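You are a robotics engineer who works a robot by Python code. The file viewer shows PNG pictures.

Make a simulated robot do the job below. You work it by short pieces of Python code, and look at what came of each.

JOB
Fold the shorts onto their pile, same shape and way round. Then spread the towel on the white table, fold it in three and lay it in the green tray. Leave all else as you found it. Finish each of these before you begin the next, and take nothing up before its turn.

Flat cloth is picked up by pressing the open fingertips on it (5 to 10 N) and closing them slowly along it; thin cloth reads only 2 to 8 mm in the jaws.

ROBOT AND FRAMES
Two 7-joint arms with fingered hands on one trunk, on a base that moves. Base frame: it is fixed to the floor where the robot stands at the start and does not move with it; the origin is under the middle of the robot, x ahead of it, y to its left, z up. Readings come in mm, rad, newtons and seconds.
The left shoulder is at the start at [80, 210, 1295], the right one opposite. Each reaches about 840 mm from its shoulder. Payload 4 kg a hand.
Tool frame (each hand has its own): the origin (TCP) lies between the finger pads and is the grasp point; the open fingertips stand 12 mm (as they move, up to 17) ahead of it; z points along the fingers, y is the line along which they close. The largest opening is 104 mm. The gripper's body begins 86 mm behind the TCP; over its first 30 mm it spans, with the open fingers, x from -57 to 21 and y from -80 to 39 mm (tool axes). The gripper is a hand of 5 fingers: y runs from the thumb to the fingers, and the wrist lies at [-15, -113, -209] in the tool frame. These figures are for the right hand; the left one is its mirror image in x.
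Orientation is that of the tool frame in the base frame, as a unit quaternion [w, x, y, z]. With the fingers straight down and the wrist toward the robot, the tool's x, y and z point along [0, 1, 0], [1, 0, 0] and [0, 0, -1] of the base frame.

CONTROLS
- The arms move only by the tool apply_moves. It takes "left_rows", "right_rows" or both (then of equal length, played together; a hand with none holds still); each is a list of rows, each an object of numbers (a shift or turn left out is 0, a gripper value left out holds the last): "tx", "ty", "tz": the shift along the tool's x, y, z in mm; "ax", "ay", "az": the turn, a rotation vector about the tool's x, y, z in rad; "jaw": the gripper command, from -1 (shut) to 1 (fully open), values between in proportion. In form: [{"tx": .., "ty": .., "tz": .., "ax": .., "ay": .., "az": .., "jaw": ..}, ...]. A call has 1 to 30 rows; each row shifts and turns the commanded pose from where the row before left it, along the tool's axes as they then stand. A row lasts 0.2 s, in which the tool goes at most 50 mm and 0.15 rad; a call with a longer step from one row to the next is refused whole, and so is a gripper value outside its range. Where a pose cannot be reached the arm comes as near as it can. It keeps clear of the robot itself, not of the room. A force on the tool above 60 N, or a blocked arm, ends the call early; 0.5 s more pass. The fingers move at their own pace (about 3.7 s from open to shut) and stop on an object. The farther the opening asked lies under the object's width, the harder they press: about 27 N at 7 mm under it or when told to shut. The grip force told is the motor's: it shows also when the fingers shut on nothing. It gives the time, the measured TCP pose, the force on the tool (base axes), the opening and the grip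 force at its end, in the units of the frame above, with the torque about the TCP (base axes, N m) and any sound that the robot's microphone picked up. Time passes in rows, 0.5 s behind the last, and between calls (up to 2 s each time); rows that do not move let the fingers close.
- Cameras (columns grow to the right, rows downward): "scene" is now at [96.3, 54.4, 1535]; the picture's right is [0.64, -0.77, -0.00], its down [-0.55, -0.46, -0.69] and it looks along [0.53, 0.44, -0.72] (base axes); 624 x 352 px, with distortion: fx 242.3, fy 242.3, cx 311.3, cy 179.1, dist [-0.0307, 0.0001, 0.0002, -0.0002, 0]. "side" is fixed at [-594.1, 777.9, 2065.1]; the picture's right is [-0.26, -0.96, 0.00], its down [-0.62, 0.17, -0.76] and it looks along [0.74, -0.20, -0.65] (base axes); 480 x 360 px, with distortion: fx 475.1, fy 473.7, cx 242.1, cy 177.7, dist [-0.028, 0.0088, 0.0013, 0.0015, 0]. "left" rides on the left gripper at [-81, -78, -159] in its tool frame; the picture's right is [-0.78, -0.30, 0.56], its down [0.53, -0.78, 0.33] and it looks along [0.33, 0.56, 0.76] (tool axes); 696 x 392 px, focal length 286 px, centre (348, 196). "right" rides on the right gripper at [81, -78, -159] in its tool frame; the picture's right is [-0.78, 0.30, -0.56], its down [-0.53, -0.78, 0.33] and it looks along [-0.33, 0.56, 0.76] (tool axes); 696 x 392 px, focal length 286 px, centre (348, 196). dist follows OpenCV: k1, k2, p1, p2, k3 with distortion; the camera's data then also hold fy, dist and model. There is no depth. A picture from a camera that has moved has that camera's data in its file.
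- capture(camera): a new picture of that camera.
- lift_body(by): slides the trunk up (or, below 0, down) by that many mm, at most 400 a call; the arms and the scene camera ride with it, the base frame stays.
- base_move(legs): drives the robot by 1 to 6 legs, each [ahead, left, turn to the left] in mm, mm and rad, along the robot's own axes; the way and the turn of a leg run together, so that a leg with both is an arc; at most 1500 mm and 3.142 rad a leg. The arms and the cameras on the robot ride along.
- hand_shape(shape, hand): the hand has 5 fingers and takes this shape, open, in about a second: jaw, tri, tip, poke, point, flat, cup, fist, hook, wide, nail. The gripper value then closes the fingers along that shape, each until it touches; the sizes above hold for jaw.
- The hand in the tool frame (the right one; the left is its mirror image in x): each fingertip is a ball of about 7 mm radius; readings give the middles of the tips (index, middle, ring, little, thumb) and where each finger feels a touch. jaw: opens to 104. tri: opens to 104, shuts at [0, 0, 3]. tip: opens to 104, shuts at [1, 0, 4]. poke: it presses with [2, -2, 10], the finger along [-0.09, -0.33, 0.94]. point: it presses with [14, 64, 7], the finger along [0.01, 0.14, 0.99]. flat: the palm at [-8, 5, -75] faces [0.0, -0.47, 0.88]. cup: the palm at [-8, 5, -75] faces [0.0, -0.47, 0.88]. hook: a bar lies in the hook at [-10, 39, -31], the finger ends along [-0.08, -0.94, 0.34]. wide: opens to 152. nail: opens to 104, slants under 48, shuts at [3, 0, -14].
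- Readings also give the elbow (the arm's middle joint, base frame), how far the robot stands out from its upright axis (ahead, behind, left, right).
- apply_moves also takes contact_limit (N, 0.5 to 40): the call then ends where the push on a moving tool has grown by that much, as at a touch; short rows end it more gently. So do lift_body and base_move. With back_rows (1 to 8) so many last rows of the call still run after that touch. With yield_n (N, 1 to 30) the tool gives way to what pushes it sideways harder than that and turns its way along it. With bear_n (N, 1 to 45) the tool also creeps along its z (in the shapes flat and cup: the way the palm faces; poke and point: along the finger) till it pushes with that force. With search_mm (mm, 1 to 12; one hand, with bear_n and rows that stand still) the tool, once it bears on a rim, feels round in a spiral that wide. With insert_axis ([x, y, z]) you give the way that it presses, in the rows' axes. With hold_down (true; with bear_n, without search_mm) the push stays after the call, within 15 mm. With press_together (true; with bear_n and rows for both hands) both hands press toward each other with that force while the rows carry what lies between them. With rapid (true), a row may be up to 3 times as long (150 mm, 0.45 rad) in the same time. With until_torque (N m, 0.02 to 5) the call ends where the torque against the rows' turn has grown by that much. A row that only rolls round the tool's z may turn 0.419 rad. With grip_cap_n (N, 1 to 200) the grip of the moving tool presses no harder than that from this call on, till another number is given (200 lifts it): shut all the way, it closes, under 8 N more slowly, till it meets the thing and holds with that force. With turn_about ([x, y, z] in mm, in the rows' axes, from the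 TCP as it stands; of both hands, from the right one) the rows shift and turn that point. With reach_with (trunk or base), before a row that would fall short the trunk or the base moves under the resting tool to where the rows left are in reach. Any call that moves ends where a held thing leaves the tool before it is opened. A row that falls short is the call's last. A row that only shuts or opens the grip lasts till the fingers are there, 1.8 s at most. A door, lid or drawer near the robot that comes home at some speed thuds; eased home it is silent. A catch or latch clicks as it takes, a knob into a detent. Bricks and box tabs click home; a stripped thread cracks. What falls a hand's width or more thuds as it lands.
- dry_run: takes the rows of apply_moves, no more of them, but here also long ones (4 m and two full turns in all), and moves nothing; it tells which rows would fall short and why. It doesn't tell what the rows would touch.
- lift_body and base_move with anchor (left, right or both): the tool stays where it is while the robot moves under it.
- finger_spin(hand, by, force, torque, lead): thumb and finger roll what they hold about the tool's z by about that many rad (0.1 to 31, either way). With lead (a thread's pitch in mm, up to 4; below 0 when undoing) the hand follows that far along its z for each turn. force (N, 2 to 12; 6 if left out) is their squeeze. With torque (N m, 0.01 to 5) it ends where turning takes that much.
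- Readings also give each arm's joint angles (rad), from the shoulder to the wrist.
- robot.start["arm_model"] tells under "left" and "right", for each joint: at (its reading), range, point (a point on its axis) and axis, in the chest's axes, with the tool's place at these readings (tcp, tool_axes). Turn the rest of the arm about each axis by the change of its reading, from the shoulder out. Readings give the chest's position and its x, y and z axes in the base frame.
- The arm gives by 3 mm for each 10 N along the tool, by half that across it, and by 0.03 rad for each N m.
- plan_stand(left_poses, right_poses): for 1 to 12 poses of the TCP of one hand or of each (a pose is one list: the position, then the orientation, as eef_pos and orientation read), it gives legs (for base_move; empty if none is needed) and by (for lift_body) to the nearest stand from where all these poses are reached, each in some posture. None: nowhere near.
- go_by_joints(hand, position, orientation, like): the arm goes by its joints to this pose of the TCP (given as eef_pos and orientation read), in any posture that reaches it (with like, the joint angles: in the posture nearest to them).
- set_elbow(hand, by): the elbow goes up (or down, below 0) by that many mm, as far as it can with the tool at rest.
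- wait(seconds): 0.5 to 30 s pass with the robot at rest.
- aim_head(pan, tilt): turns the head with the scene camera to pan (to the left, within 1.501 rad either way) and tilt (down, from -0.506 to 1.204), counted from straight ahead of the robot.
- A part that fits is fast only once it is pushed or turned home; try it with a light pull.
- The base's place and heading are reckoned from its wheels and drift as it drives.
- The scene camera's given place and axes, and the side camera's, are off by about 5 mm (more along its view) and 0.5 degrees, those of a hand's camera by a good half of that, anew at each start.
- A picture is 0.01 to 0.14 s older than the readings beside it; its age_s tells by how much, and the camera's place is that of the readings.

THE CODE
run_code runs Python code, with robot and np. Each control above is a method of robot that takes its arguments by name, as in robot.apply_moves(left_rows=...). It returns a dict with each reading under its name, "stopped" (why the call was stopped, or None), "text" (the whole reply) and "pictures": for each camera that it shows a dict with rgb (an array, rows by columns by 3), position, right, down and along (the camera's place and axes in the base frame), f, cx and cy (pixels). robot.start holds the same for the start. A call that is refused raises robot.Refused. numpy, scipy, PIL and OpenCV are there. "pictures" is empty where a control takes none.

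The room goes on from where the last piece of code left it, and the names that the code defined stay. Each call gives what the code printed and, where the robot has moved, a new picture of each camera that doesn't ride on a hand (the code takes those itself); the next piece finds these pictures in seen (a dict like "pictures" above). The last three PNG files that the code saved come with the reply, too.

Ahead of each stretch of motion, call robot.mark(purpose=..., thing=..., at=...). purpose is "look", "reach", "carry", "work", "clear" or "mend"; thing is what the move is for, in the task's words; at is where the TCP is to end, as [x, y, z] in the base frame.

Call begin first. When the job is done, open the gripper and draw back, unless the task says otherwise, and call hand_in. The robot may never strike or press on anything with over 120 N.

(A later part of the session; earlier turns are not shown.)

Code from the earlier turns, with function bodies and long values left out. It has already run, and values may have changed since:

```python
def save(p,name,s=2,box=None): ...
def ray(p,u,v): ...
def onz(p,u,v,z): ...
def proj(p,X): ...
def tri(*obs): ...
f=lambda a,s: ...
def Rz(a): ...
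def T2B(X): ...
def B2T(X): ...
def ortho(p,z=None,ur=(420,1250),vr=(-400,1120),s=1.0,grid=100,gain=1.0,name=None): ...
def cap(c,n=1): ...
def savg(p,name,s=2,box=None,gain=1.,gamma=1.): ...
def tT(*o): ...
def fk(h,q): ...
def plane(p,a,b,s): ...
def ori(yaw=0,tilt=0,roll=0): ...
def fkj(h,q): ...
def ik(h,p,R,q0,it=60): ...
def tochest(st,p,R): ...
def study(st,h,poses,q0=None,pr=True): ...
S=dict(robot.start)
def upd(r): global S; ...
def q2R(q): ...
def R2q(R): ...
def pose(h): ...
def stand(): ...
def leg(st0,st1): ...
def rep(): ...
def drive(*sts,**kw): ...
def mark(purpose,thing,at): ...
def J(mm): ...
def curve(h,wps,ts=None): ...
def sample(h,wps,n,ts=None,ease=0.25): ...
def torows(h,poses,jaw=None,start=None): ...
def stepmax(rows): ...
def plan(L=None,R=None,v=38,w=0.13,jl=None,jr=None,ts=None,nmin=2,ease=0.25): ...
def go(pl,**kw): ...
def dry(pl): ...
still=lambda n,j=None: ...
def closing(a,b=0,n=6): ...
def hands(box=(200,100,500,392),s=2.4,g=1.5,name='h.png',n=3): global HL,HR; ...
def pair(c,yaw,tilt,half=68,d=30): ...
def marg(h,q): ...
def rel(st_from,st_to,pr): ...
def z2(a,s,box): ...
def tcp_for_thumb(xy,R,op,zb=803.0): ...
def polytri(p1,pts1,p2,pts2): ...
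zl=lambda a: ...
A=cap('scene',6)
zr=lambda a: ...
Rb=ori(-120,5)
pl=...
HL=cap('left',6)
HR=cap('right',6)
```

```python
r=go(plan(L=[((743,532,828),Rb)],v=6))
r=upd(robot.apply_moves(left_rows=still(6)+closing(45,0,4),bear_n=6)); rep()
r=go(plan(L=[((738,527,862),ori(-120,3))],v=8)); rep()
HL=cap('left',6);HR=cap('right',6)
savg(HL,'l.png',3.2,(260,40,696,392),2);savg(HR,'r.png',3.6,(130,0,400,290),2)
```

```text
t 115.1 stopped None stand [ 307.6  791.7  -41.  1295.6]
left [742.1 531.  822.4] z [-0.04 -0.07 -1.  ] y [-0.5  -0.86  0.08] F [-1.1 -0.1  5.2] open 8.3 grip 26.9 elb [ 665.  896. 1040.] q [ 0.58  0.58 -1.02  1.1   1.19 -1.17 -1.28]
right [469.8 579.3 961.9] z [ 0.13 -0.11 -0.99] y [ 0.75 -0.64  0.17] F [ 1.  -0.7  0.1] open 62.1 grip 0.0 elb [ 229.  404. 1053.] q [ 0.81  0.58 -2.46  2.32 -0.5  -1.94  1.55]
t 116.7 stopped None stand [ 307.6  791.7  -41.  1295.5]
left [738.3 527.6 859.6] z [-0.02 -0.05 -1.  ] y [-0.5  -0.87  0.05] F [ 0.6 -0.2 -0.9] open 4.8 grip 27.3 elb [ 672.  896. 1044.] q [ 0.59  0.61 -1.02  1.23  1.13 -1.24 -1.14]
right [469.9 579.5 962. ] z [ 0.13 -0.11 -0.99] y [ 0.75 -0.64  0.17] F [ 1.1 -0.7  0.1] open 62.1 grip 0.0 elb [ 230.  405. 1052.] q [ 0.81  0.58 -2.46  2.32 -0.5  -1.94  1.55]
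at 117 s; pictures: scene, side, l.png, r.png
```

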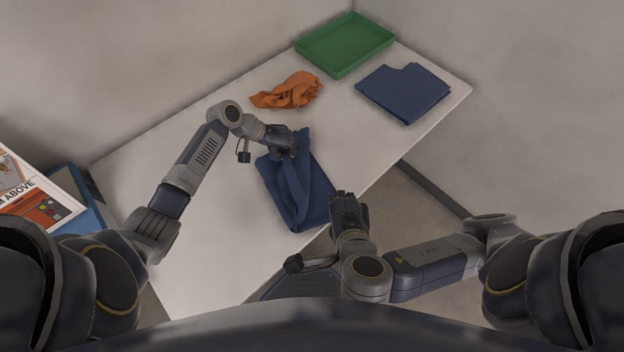

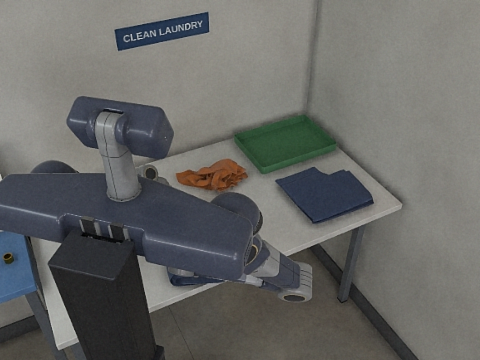

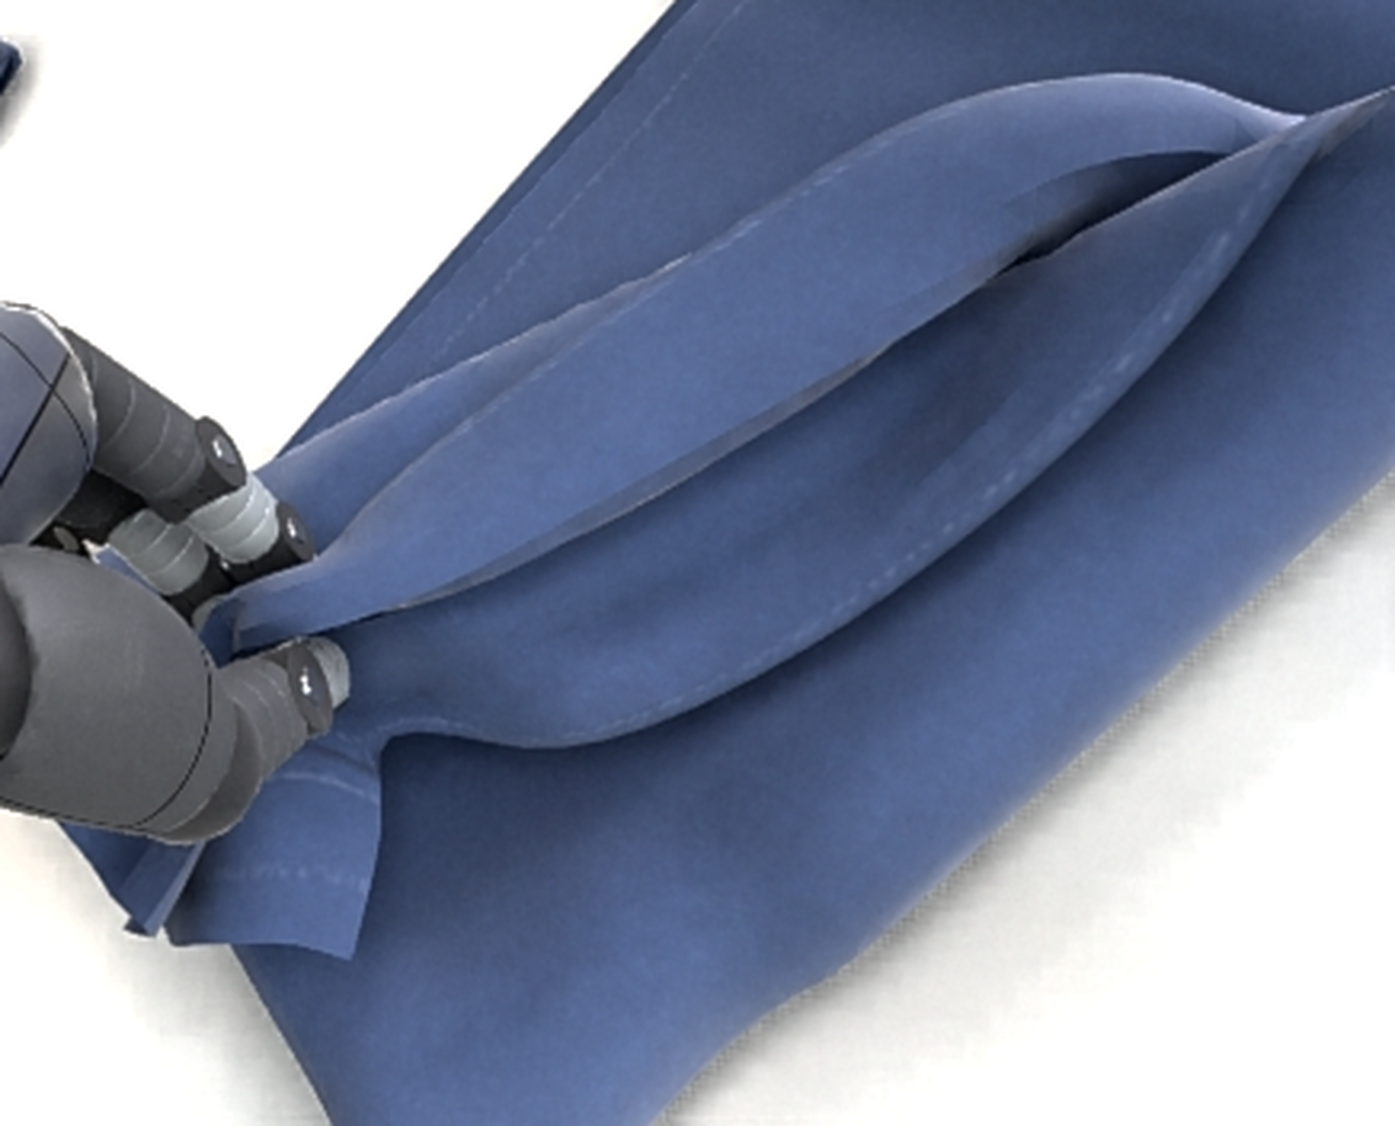

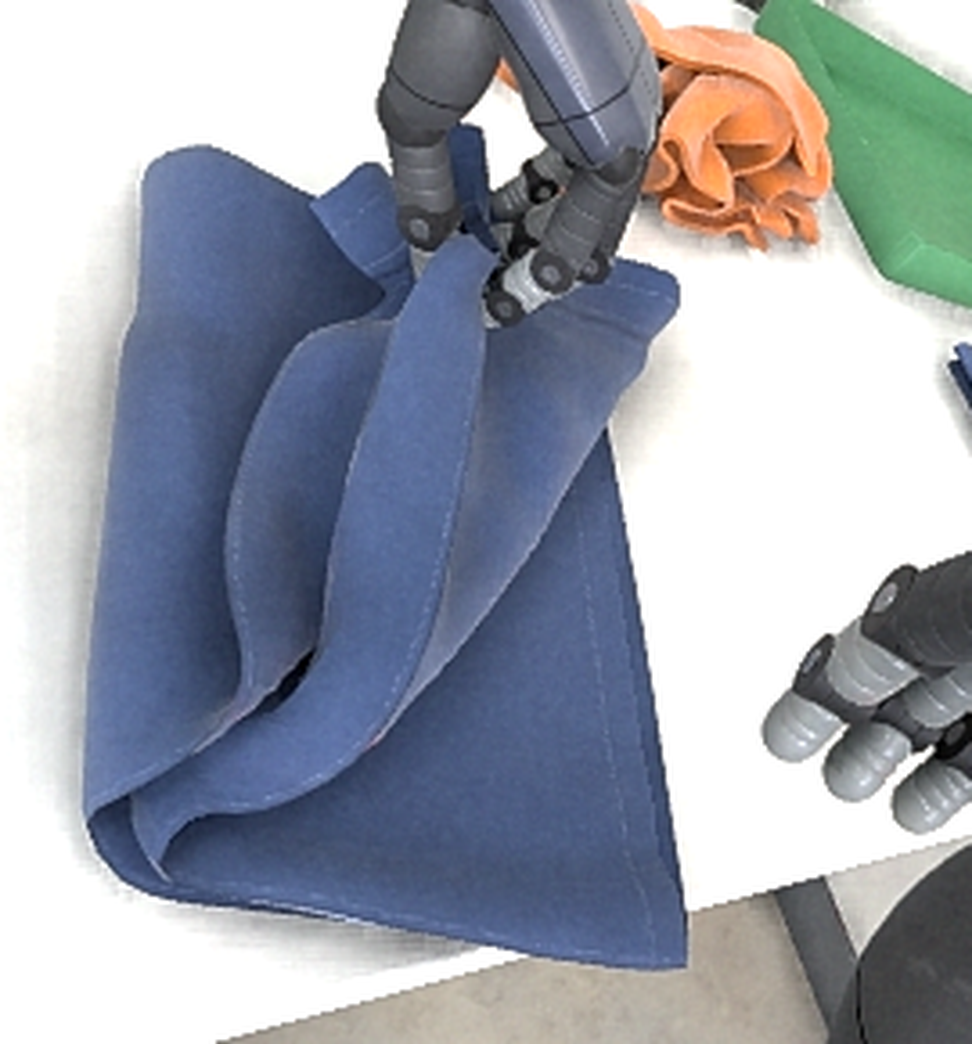

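```python
mark('mend','shorts',(610,425,835))
pl=plan(L=[((715,503,895),ori(-123,2)),((675,468,905),ori(-126,-4)),((635,438,872),ori(-128,-10))],R=[((460,555,962),None),((445,525,962),None),((430,495,962),None)],ts=[.3,.65,1],v=14); dry(pl)
r=go(pl); rep()
HL=cap('left',6);HR=cap('right',6);A=cap('scene',6)
savg(HL,'l.png',2,None,1.8);savg(HR,'r.png',3,(0,0,420,280),1.8);ortho(A,z=815,name='o1.png',ur=(400,950),vr=(250,800),s=2,grid=50,gain=1.7)
```

```text
15 rows right hand would fall short: row 11, 12, 13, 14 (row 11: joint 3 at its end (1 is at the shoulder); short by 4.0 mm and 0.0 rad; another posture of the arm reaches the last pose; with reach_with the robot looks for a place from which the rows are in reach)
left fingertips at the last pose, as now bent (base frame): [[518.0, 556.0, 867.0], [535.0, 550.0, 867.0], [550.0, 546.0, 871.0], [563.0, 537.0, 883.0], [529.0, 568.0, 872.0]]
right fingertips at the last pose, as now bent (base frame): [[351.0, 563.0, 965.0], [343.0, 548.0, 965.0], [335.0, 534.0, 969.0], [326.0, 522.0, 980.0], [282.0, 594.0, 953.0]]
t 120.1 stopped None stand [ 307.6  791.7  -41.  1295.4]
left [661.3 456.3 900.6] z [ 0.06  0.08 -0.99] y [-0.59 -0.8  -0.1 ] F [ 0.3  3.  -1.2] open 4.7 grip 27.6 elb [ 703.  819. 1081.] q [ 0.24  0.81 -1.07  1.22  1.08 -1.27 -0.81]
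right [442.6 518.7 962.5] z [ 0.13 -0.11 -0.99] y [ 0.75 -0.64  0.17] F [-0.2  1.2  0.2] open 62.1 grip 0.0 elb [ 295.  307. 1188.] q [ 0.6   1.15 -2.56  2.43 -0.14 -1.85  2.13]
at 120 s; pictures: scene, side, l.png, r.png, o1.png
```

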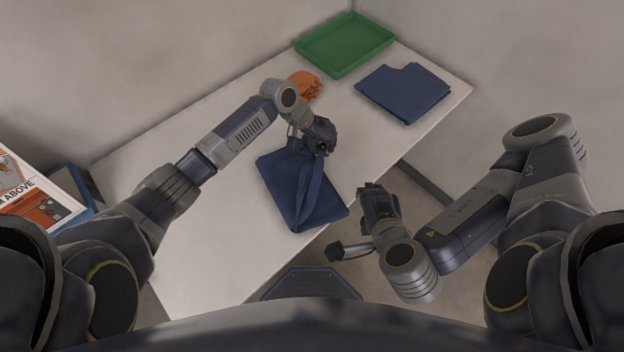

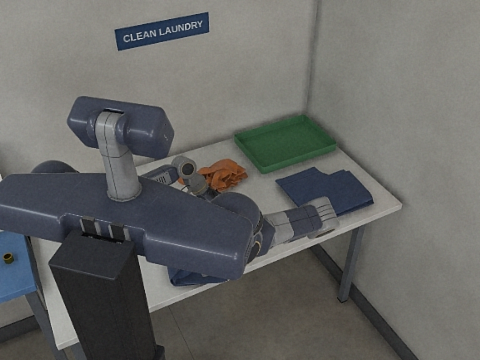

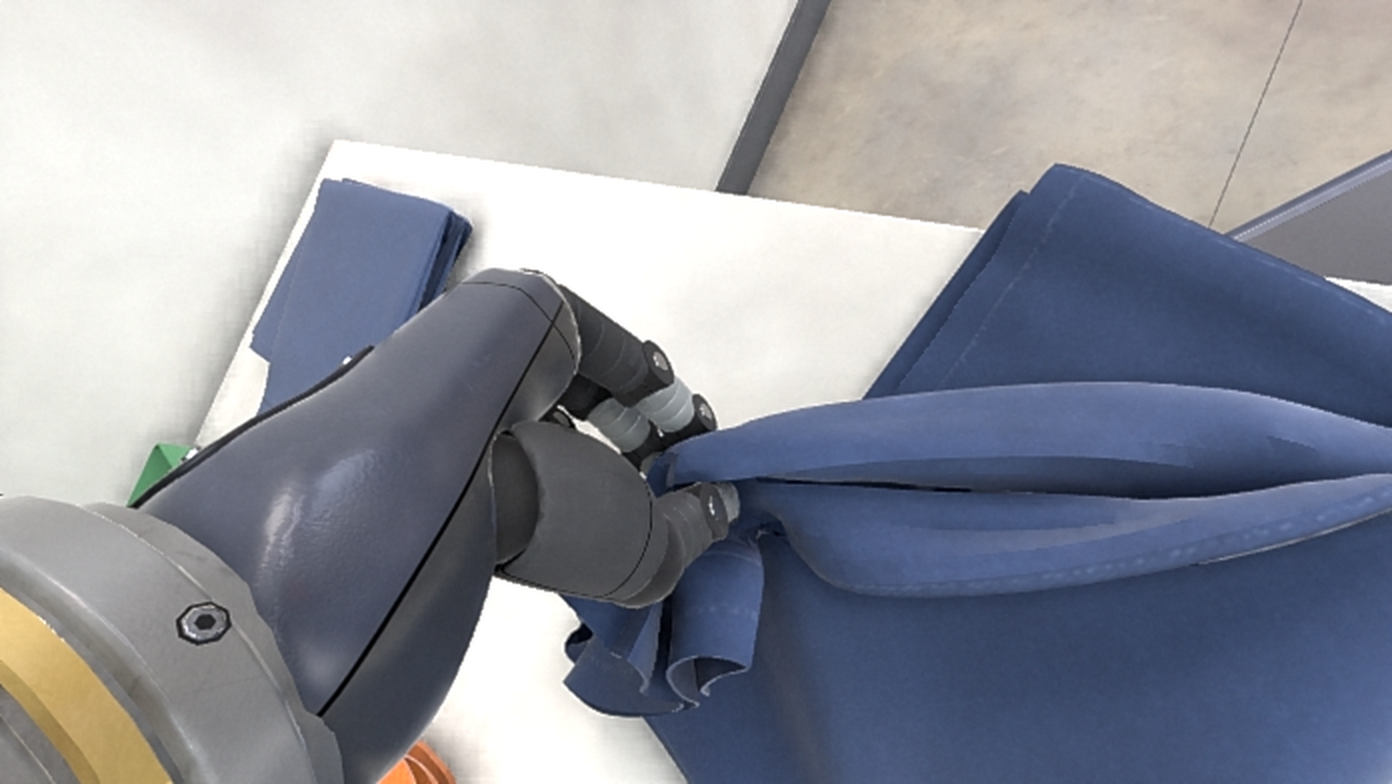

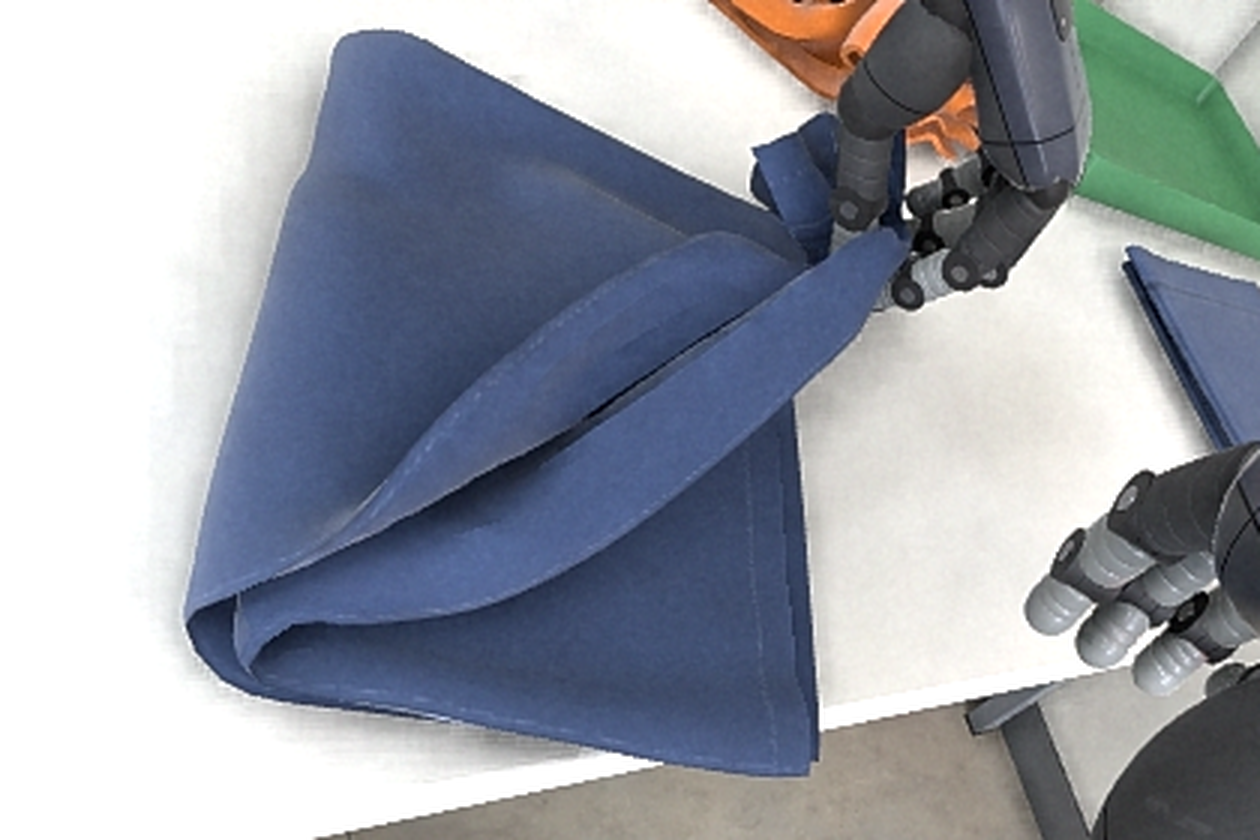

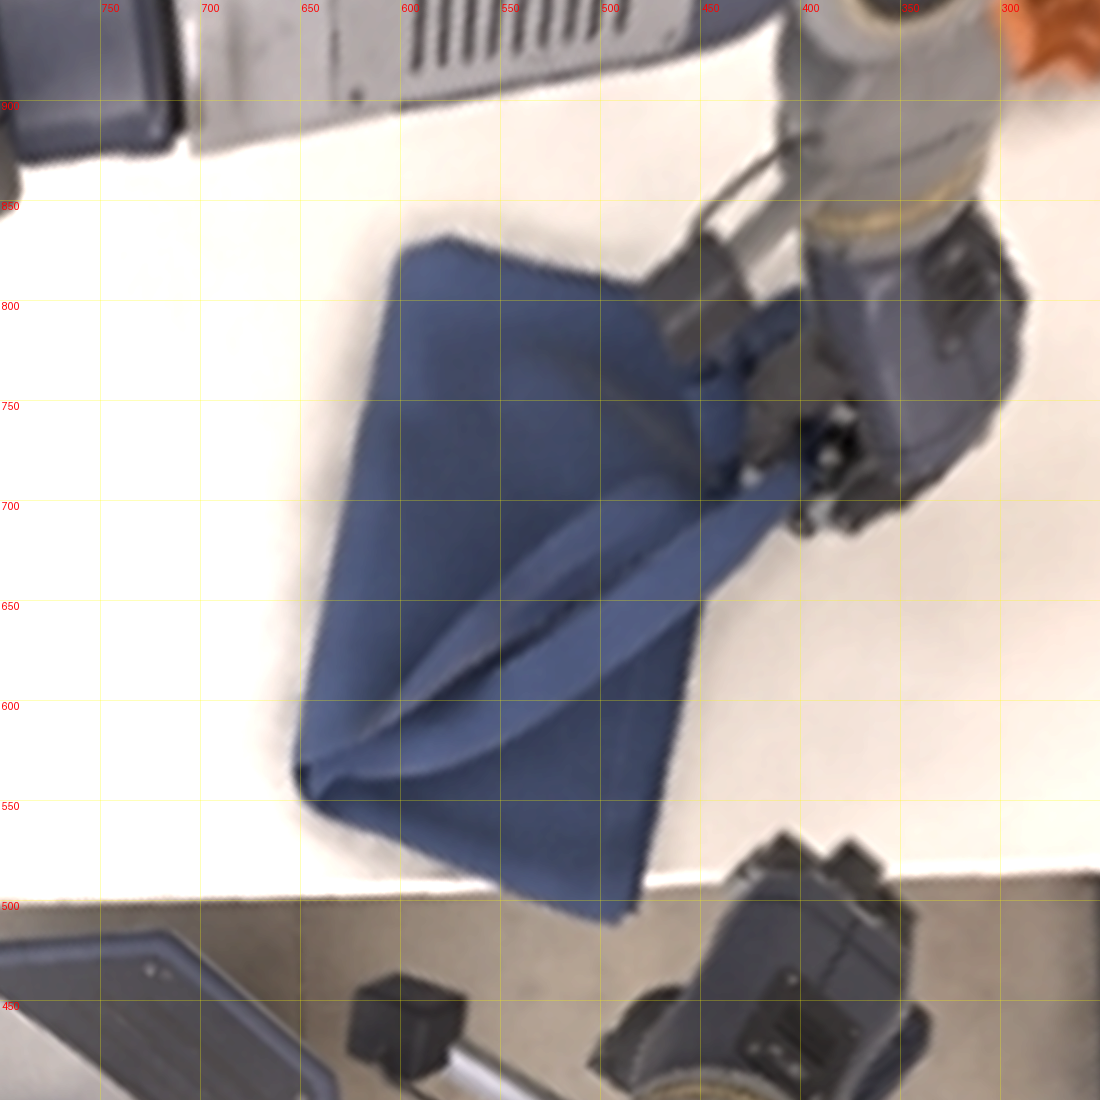

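```python
def safe(pl,**kw):
    t=robot.dry_run(**{a:b[:30] for a,b in pl.items()})['text']
    if 'every row is in reach' not in t: print('NOT RUN:',t.split('\n')[0]); return None
    return go(pl,**kw)
r=safe(plan(L=[((622,442,878),ori(-122,-8)),((598,436,840),ori(-116,-12))],v=12)); rep()
HL=cap('left',6);HR=cap('right',6);A=cap('scene',6)
savg(HL,'l.png',2,None,1.8);savg(HR,'r.png',3,(0,0,420,280),1.8);ortho(A,z=815,name='o1.png',ur=(400,950),vr=(250,800),s=2,grid=50,gain=1.7)
```

```text
t 122.6 stopped None stand [ 307.6  791.7  -41.  1295.4]
left [598.4 435.9 839. ] z [ 0.1   0.19 -0.98] y [-0.43 -0.88 -0.21] F [-1.4  2.4  0.6] open 4.4 grip 26.7 elb [ 671.  790. 1068.] q [ 0.03  0.74 -1.12  1.13  0.83 -1.12 -0.43]
right [442.6 518.2 962.2] z [ 0.13 -0.11 -0.99] y [ 0.75 -0.64  0.17] F [-0.3  1.2  0. ] open 62.1 grip 0.0 elb [ 294.  307. 1189.] q [ 0.6   1.15 -2.56  2.43 -0.14 -1.85  2.13]
at 123 s; pictures: scene, side, l.png, r.png, o1.png
```

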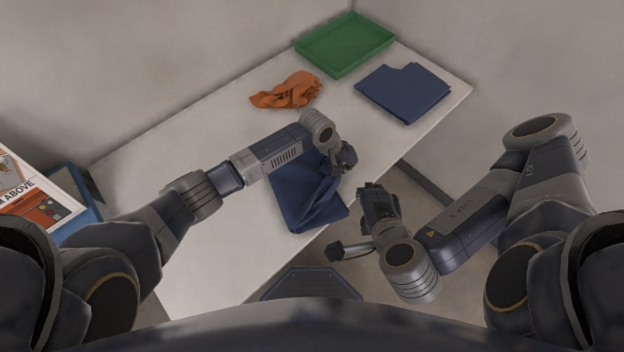

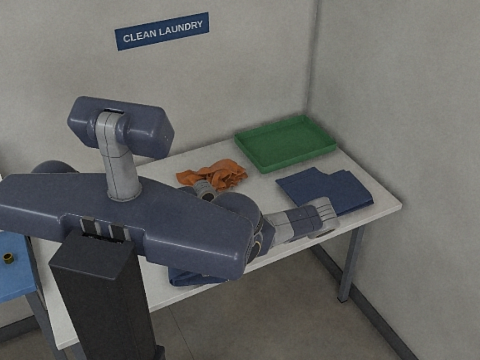

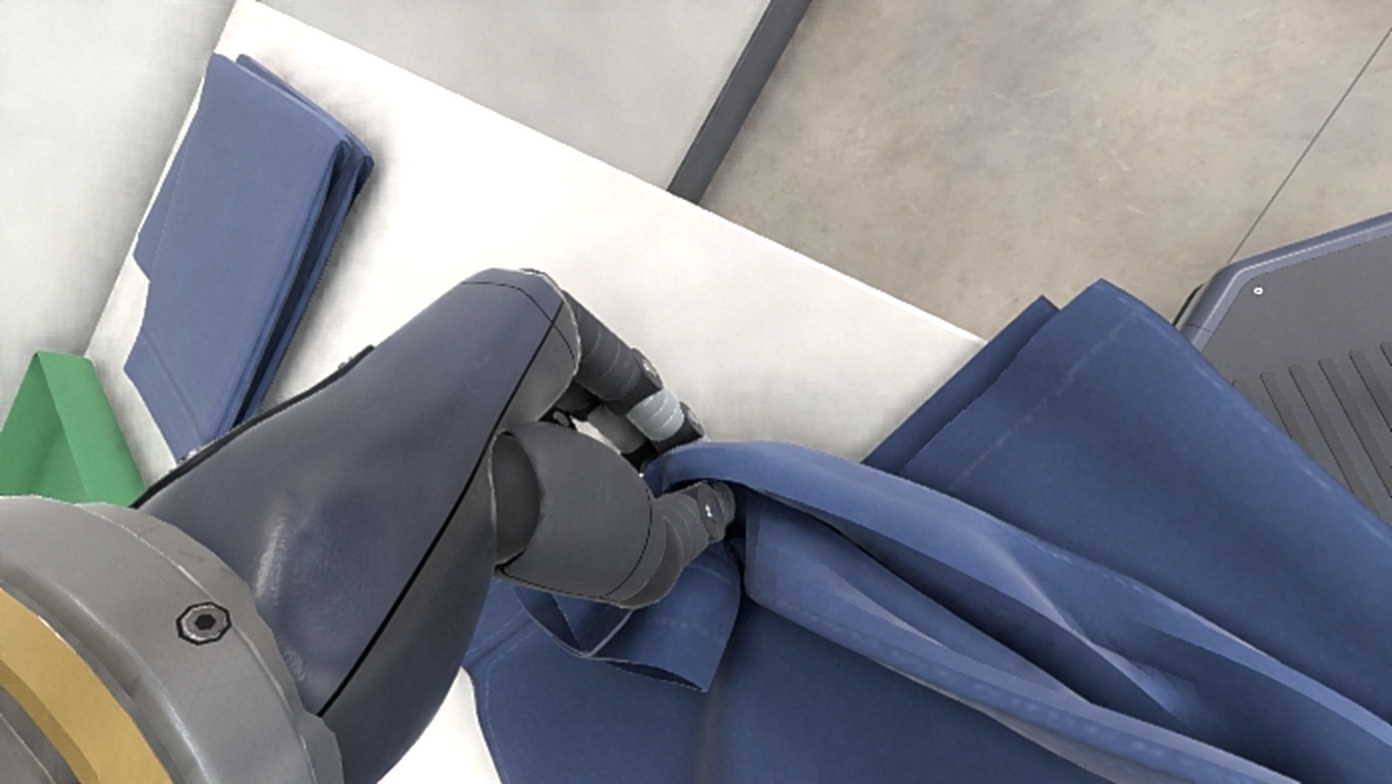

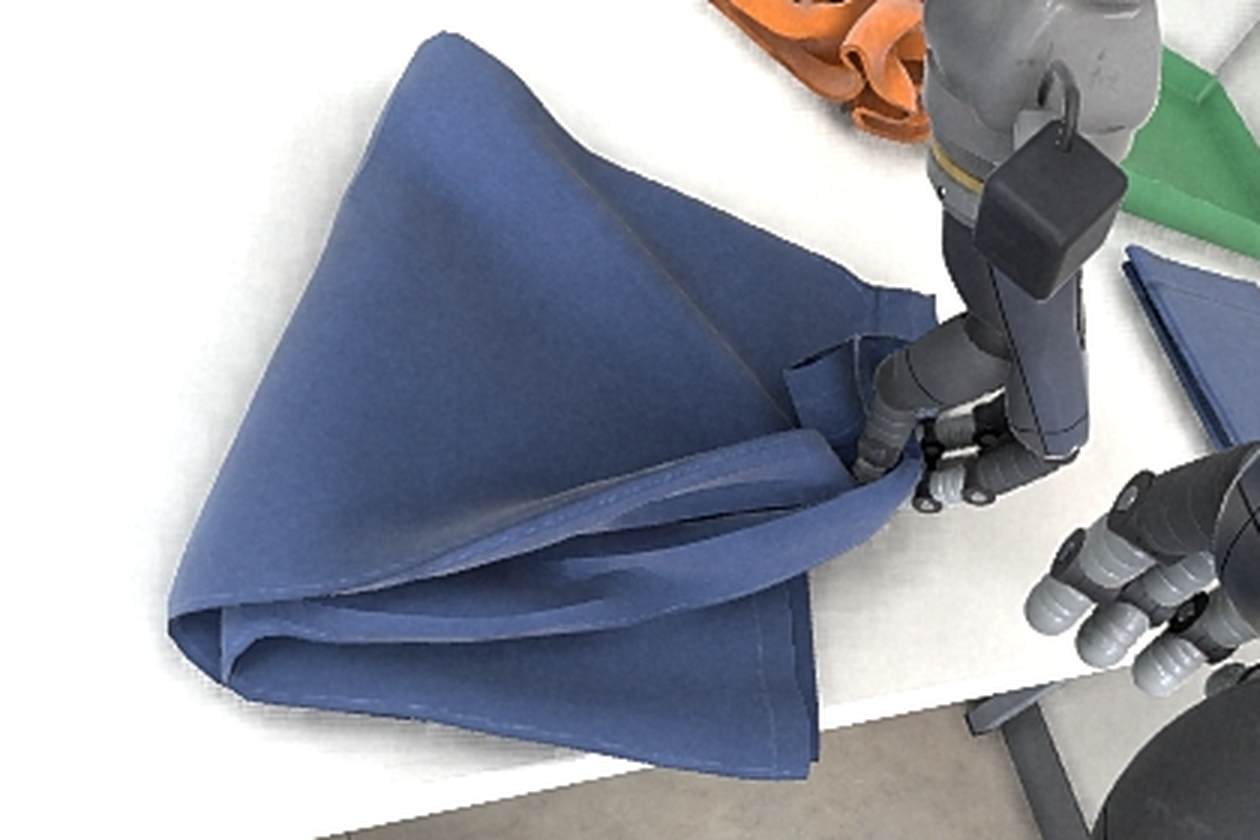

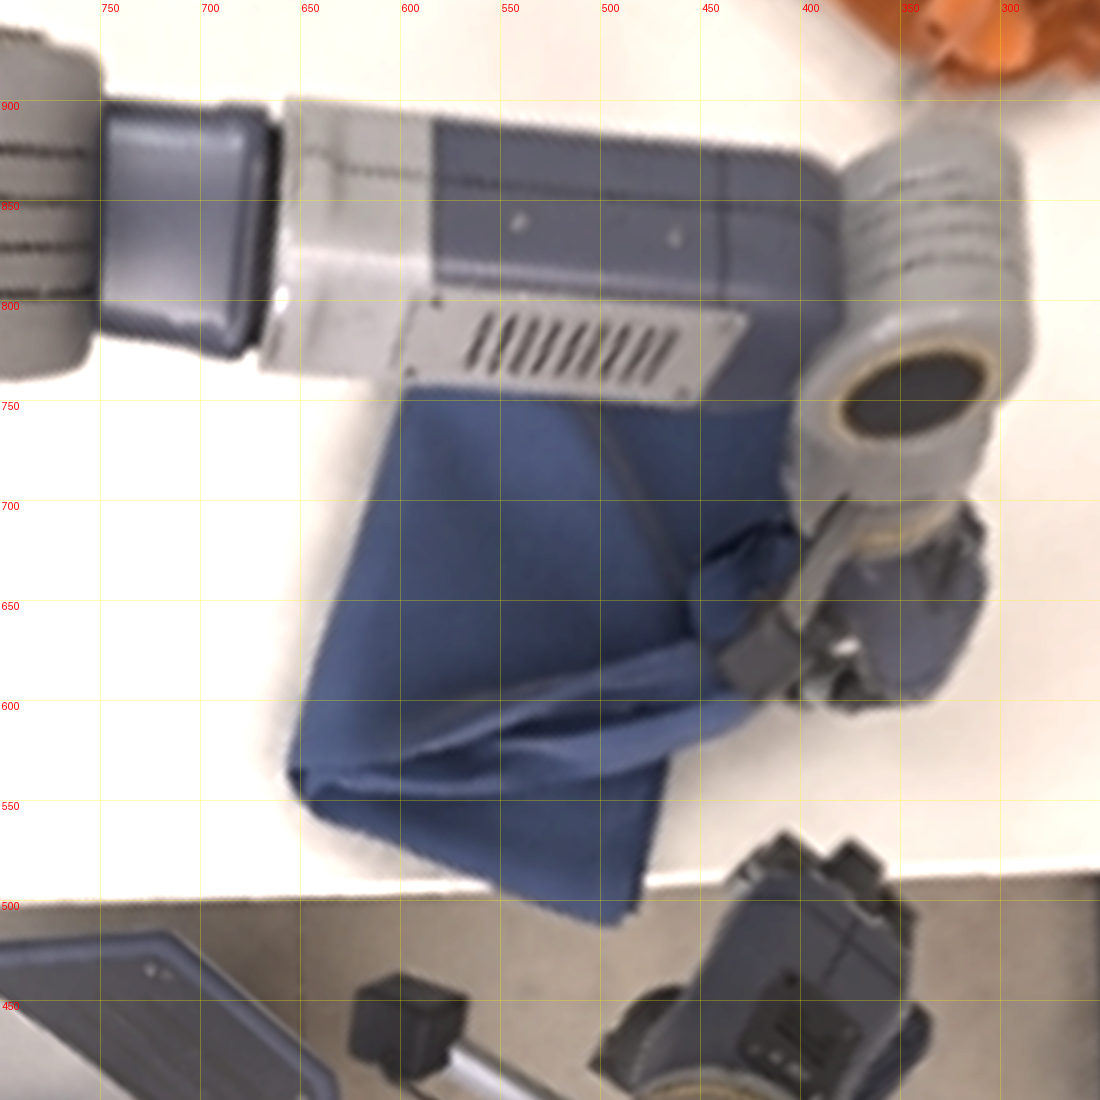

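```python
r=safe(plan(L=[((616,456,836),ori(-116,-12))],v=8)); 
HR=cap('right',6); savg(HR,'r0.png',3,(0,0,420,280),1.8)
mark('clear','shorts',(560,420,900))
r=safe(plan(L=[((612,450,836),ori(-116,-12))],jl=30,nmin=5)); rep()
HL=cap('left',6);HR=cap('right',6)
savg(HL,'l.png',2,None,1.8);savg(HR,'r.png',3,(0,0,420,280),1.8)
```

```text
t 125.0 stopped None stand [ 307.6  791.7  -41.  1295.4]
left [611.5 451.  835.7] z [ 0.09  0.19 -0.98] y [-0.43 -0.88 -0.21] F [-1.   1.  -0.6] open 31.3 grip 0.0 elb [ 671.  807. 1061.] q [ 0.1   0.7  -1.13  1.17  0.82 -1.13 -0.48]
right [442.5 518.2 962.2] z [ 0.13 -0.11 -0.99] y [ 0.75 -0.64  0.17] F [-0.1  1.3  0.1] open 62.1 grip 0.0 elb [ 294.  307. 1189.] q [ 0.6   1.15 -2.56  2.43 -0.14 -1.85  2.13]
at 125 s; pictures: scene, side, r0.png, l.png, r.png
```

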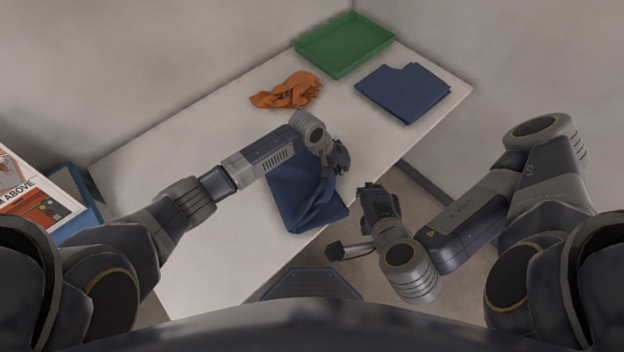

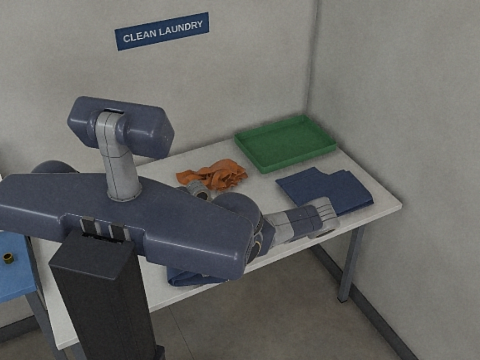

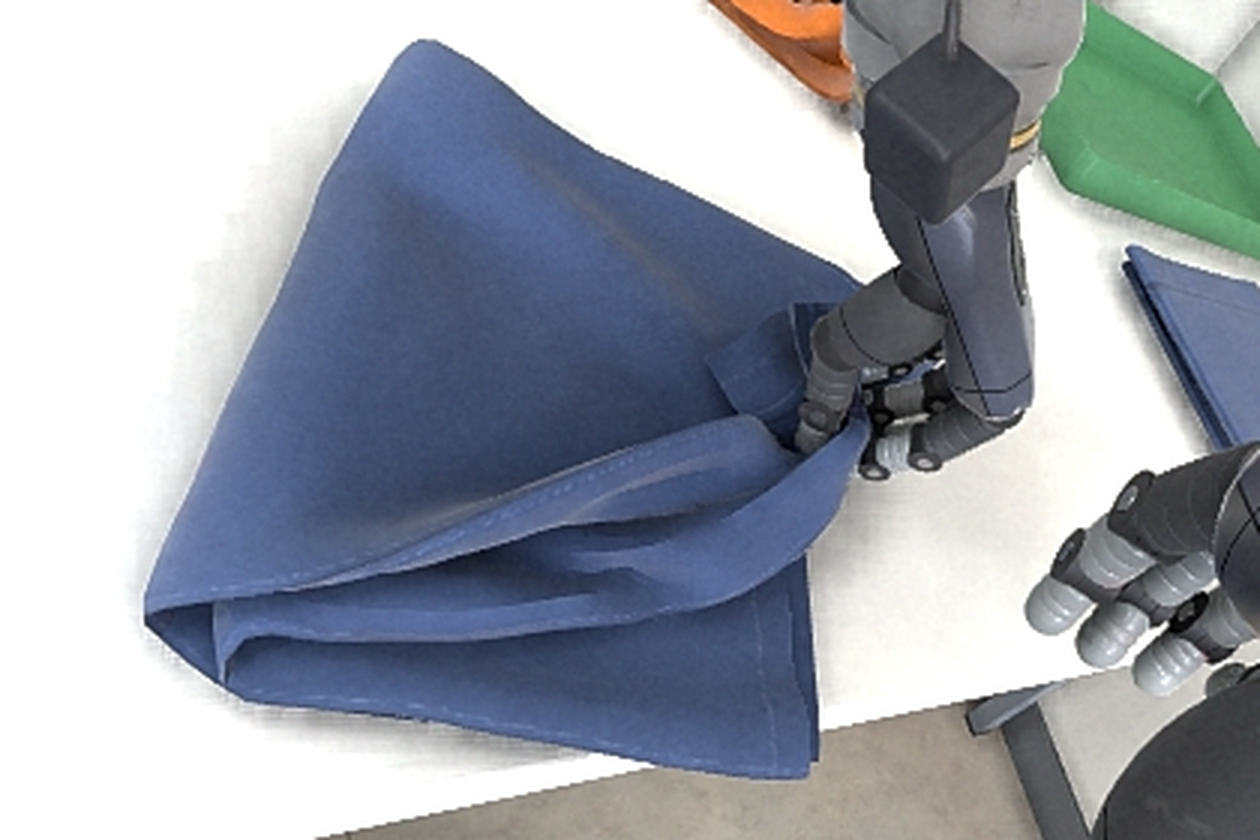

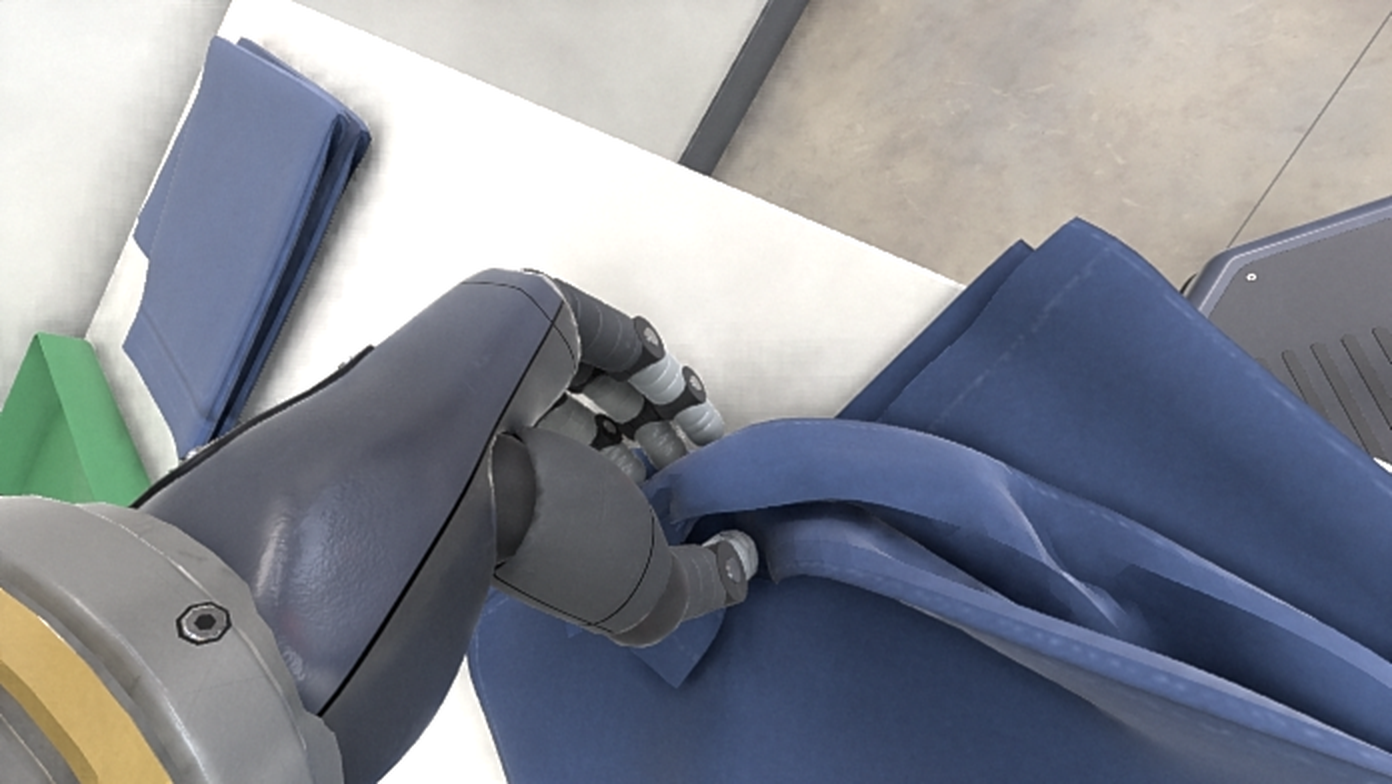

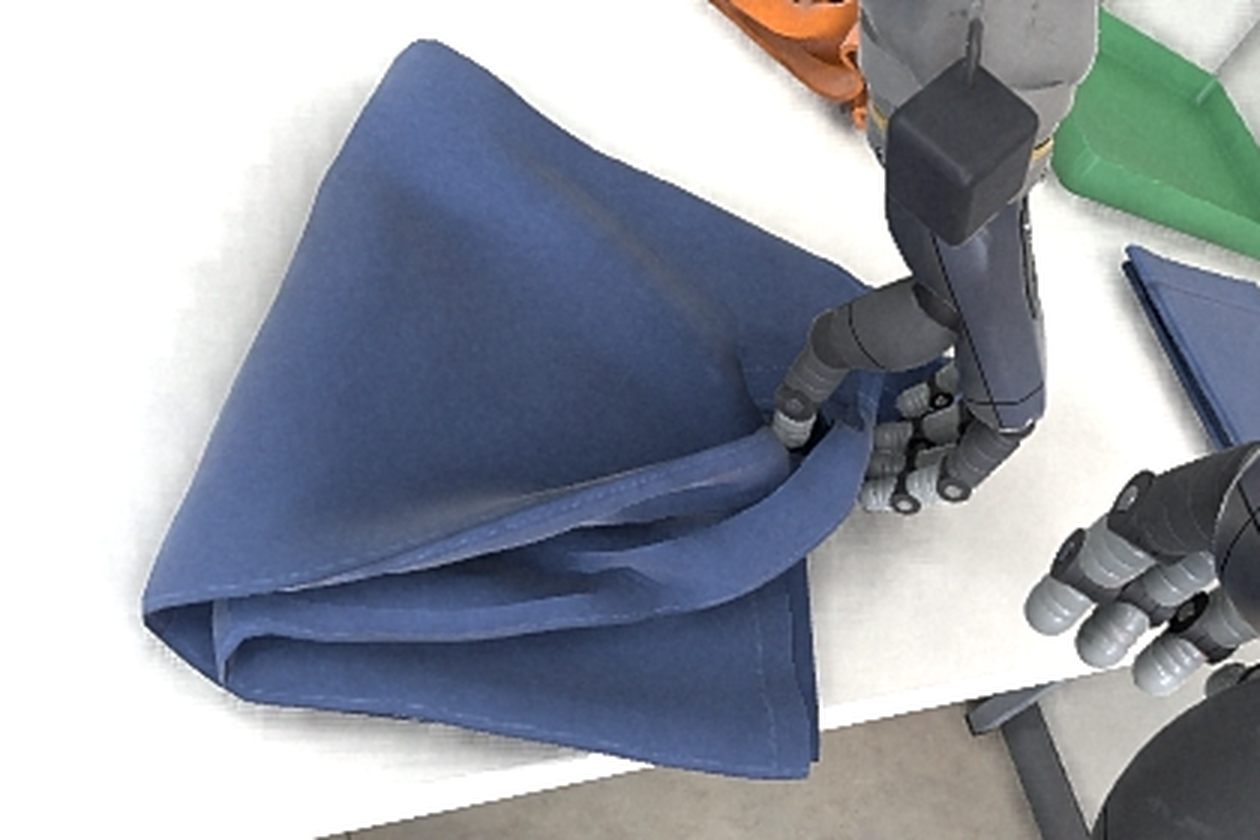

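```python
r=safe(plan(L=[((606,442,870),ori(-114,-10)),((650,490,935),ori(-108,-3)),((770,610,935),ori(-100,0))],v=30)); rep()
HL=cap('left',8);HR=cap('right',8);A=cap('scene',8)
savg(HL,'l.png',2,None,1.8);savg(HR,'r.png',3,(0,0,420,280),1.8);ortho(A,z=815,name='o1.png',ur=(400,950),vr=(250,800),s=2,grid=50,gain=1.7)
```

```text
t 128.8 stopped None stand [ 307.6  791.7  -41.  1295.8]
left [769.3 610.1 935. ] z [-0.  0. -1.] y [-0.17 -0.98 -0.  ] F [-1.5  2.1 -1. ] open 30.9 grip 0.0 elb [ 644.  950. 1032.] q [ 0.94  0.53 -1.06  1.66  0.94 -1.44 -0.77]
right [442.9 518.9 962.3] z [ 0.13 -0.11 -0.99] y [ 0.75 -0.64  0.17] F [-0.1  0.8  0.3] open 62.1 grip 0.0 elb [ 294.  307. 1189.] q [ 0.6   1.15 -2.56  2.43 -0.14 -1.84  2.13]
at 129 s; pictures: scene, side, l.png, r.png, o1.png
```

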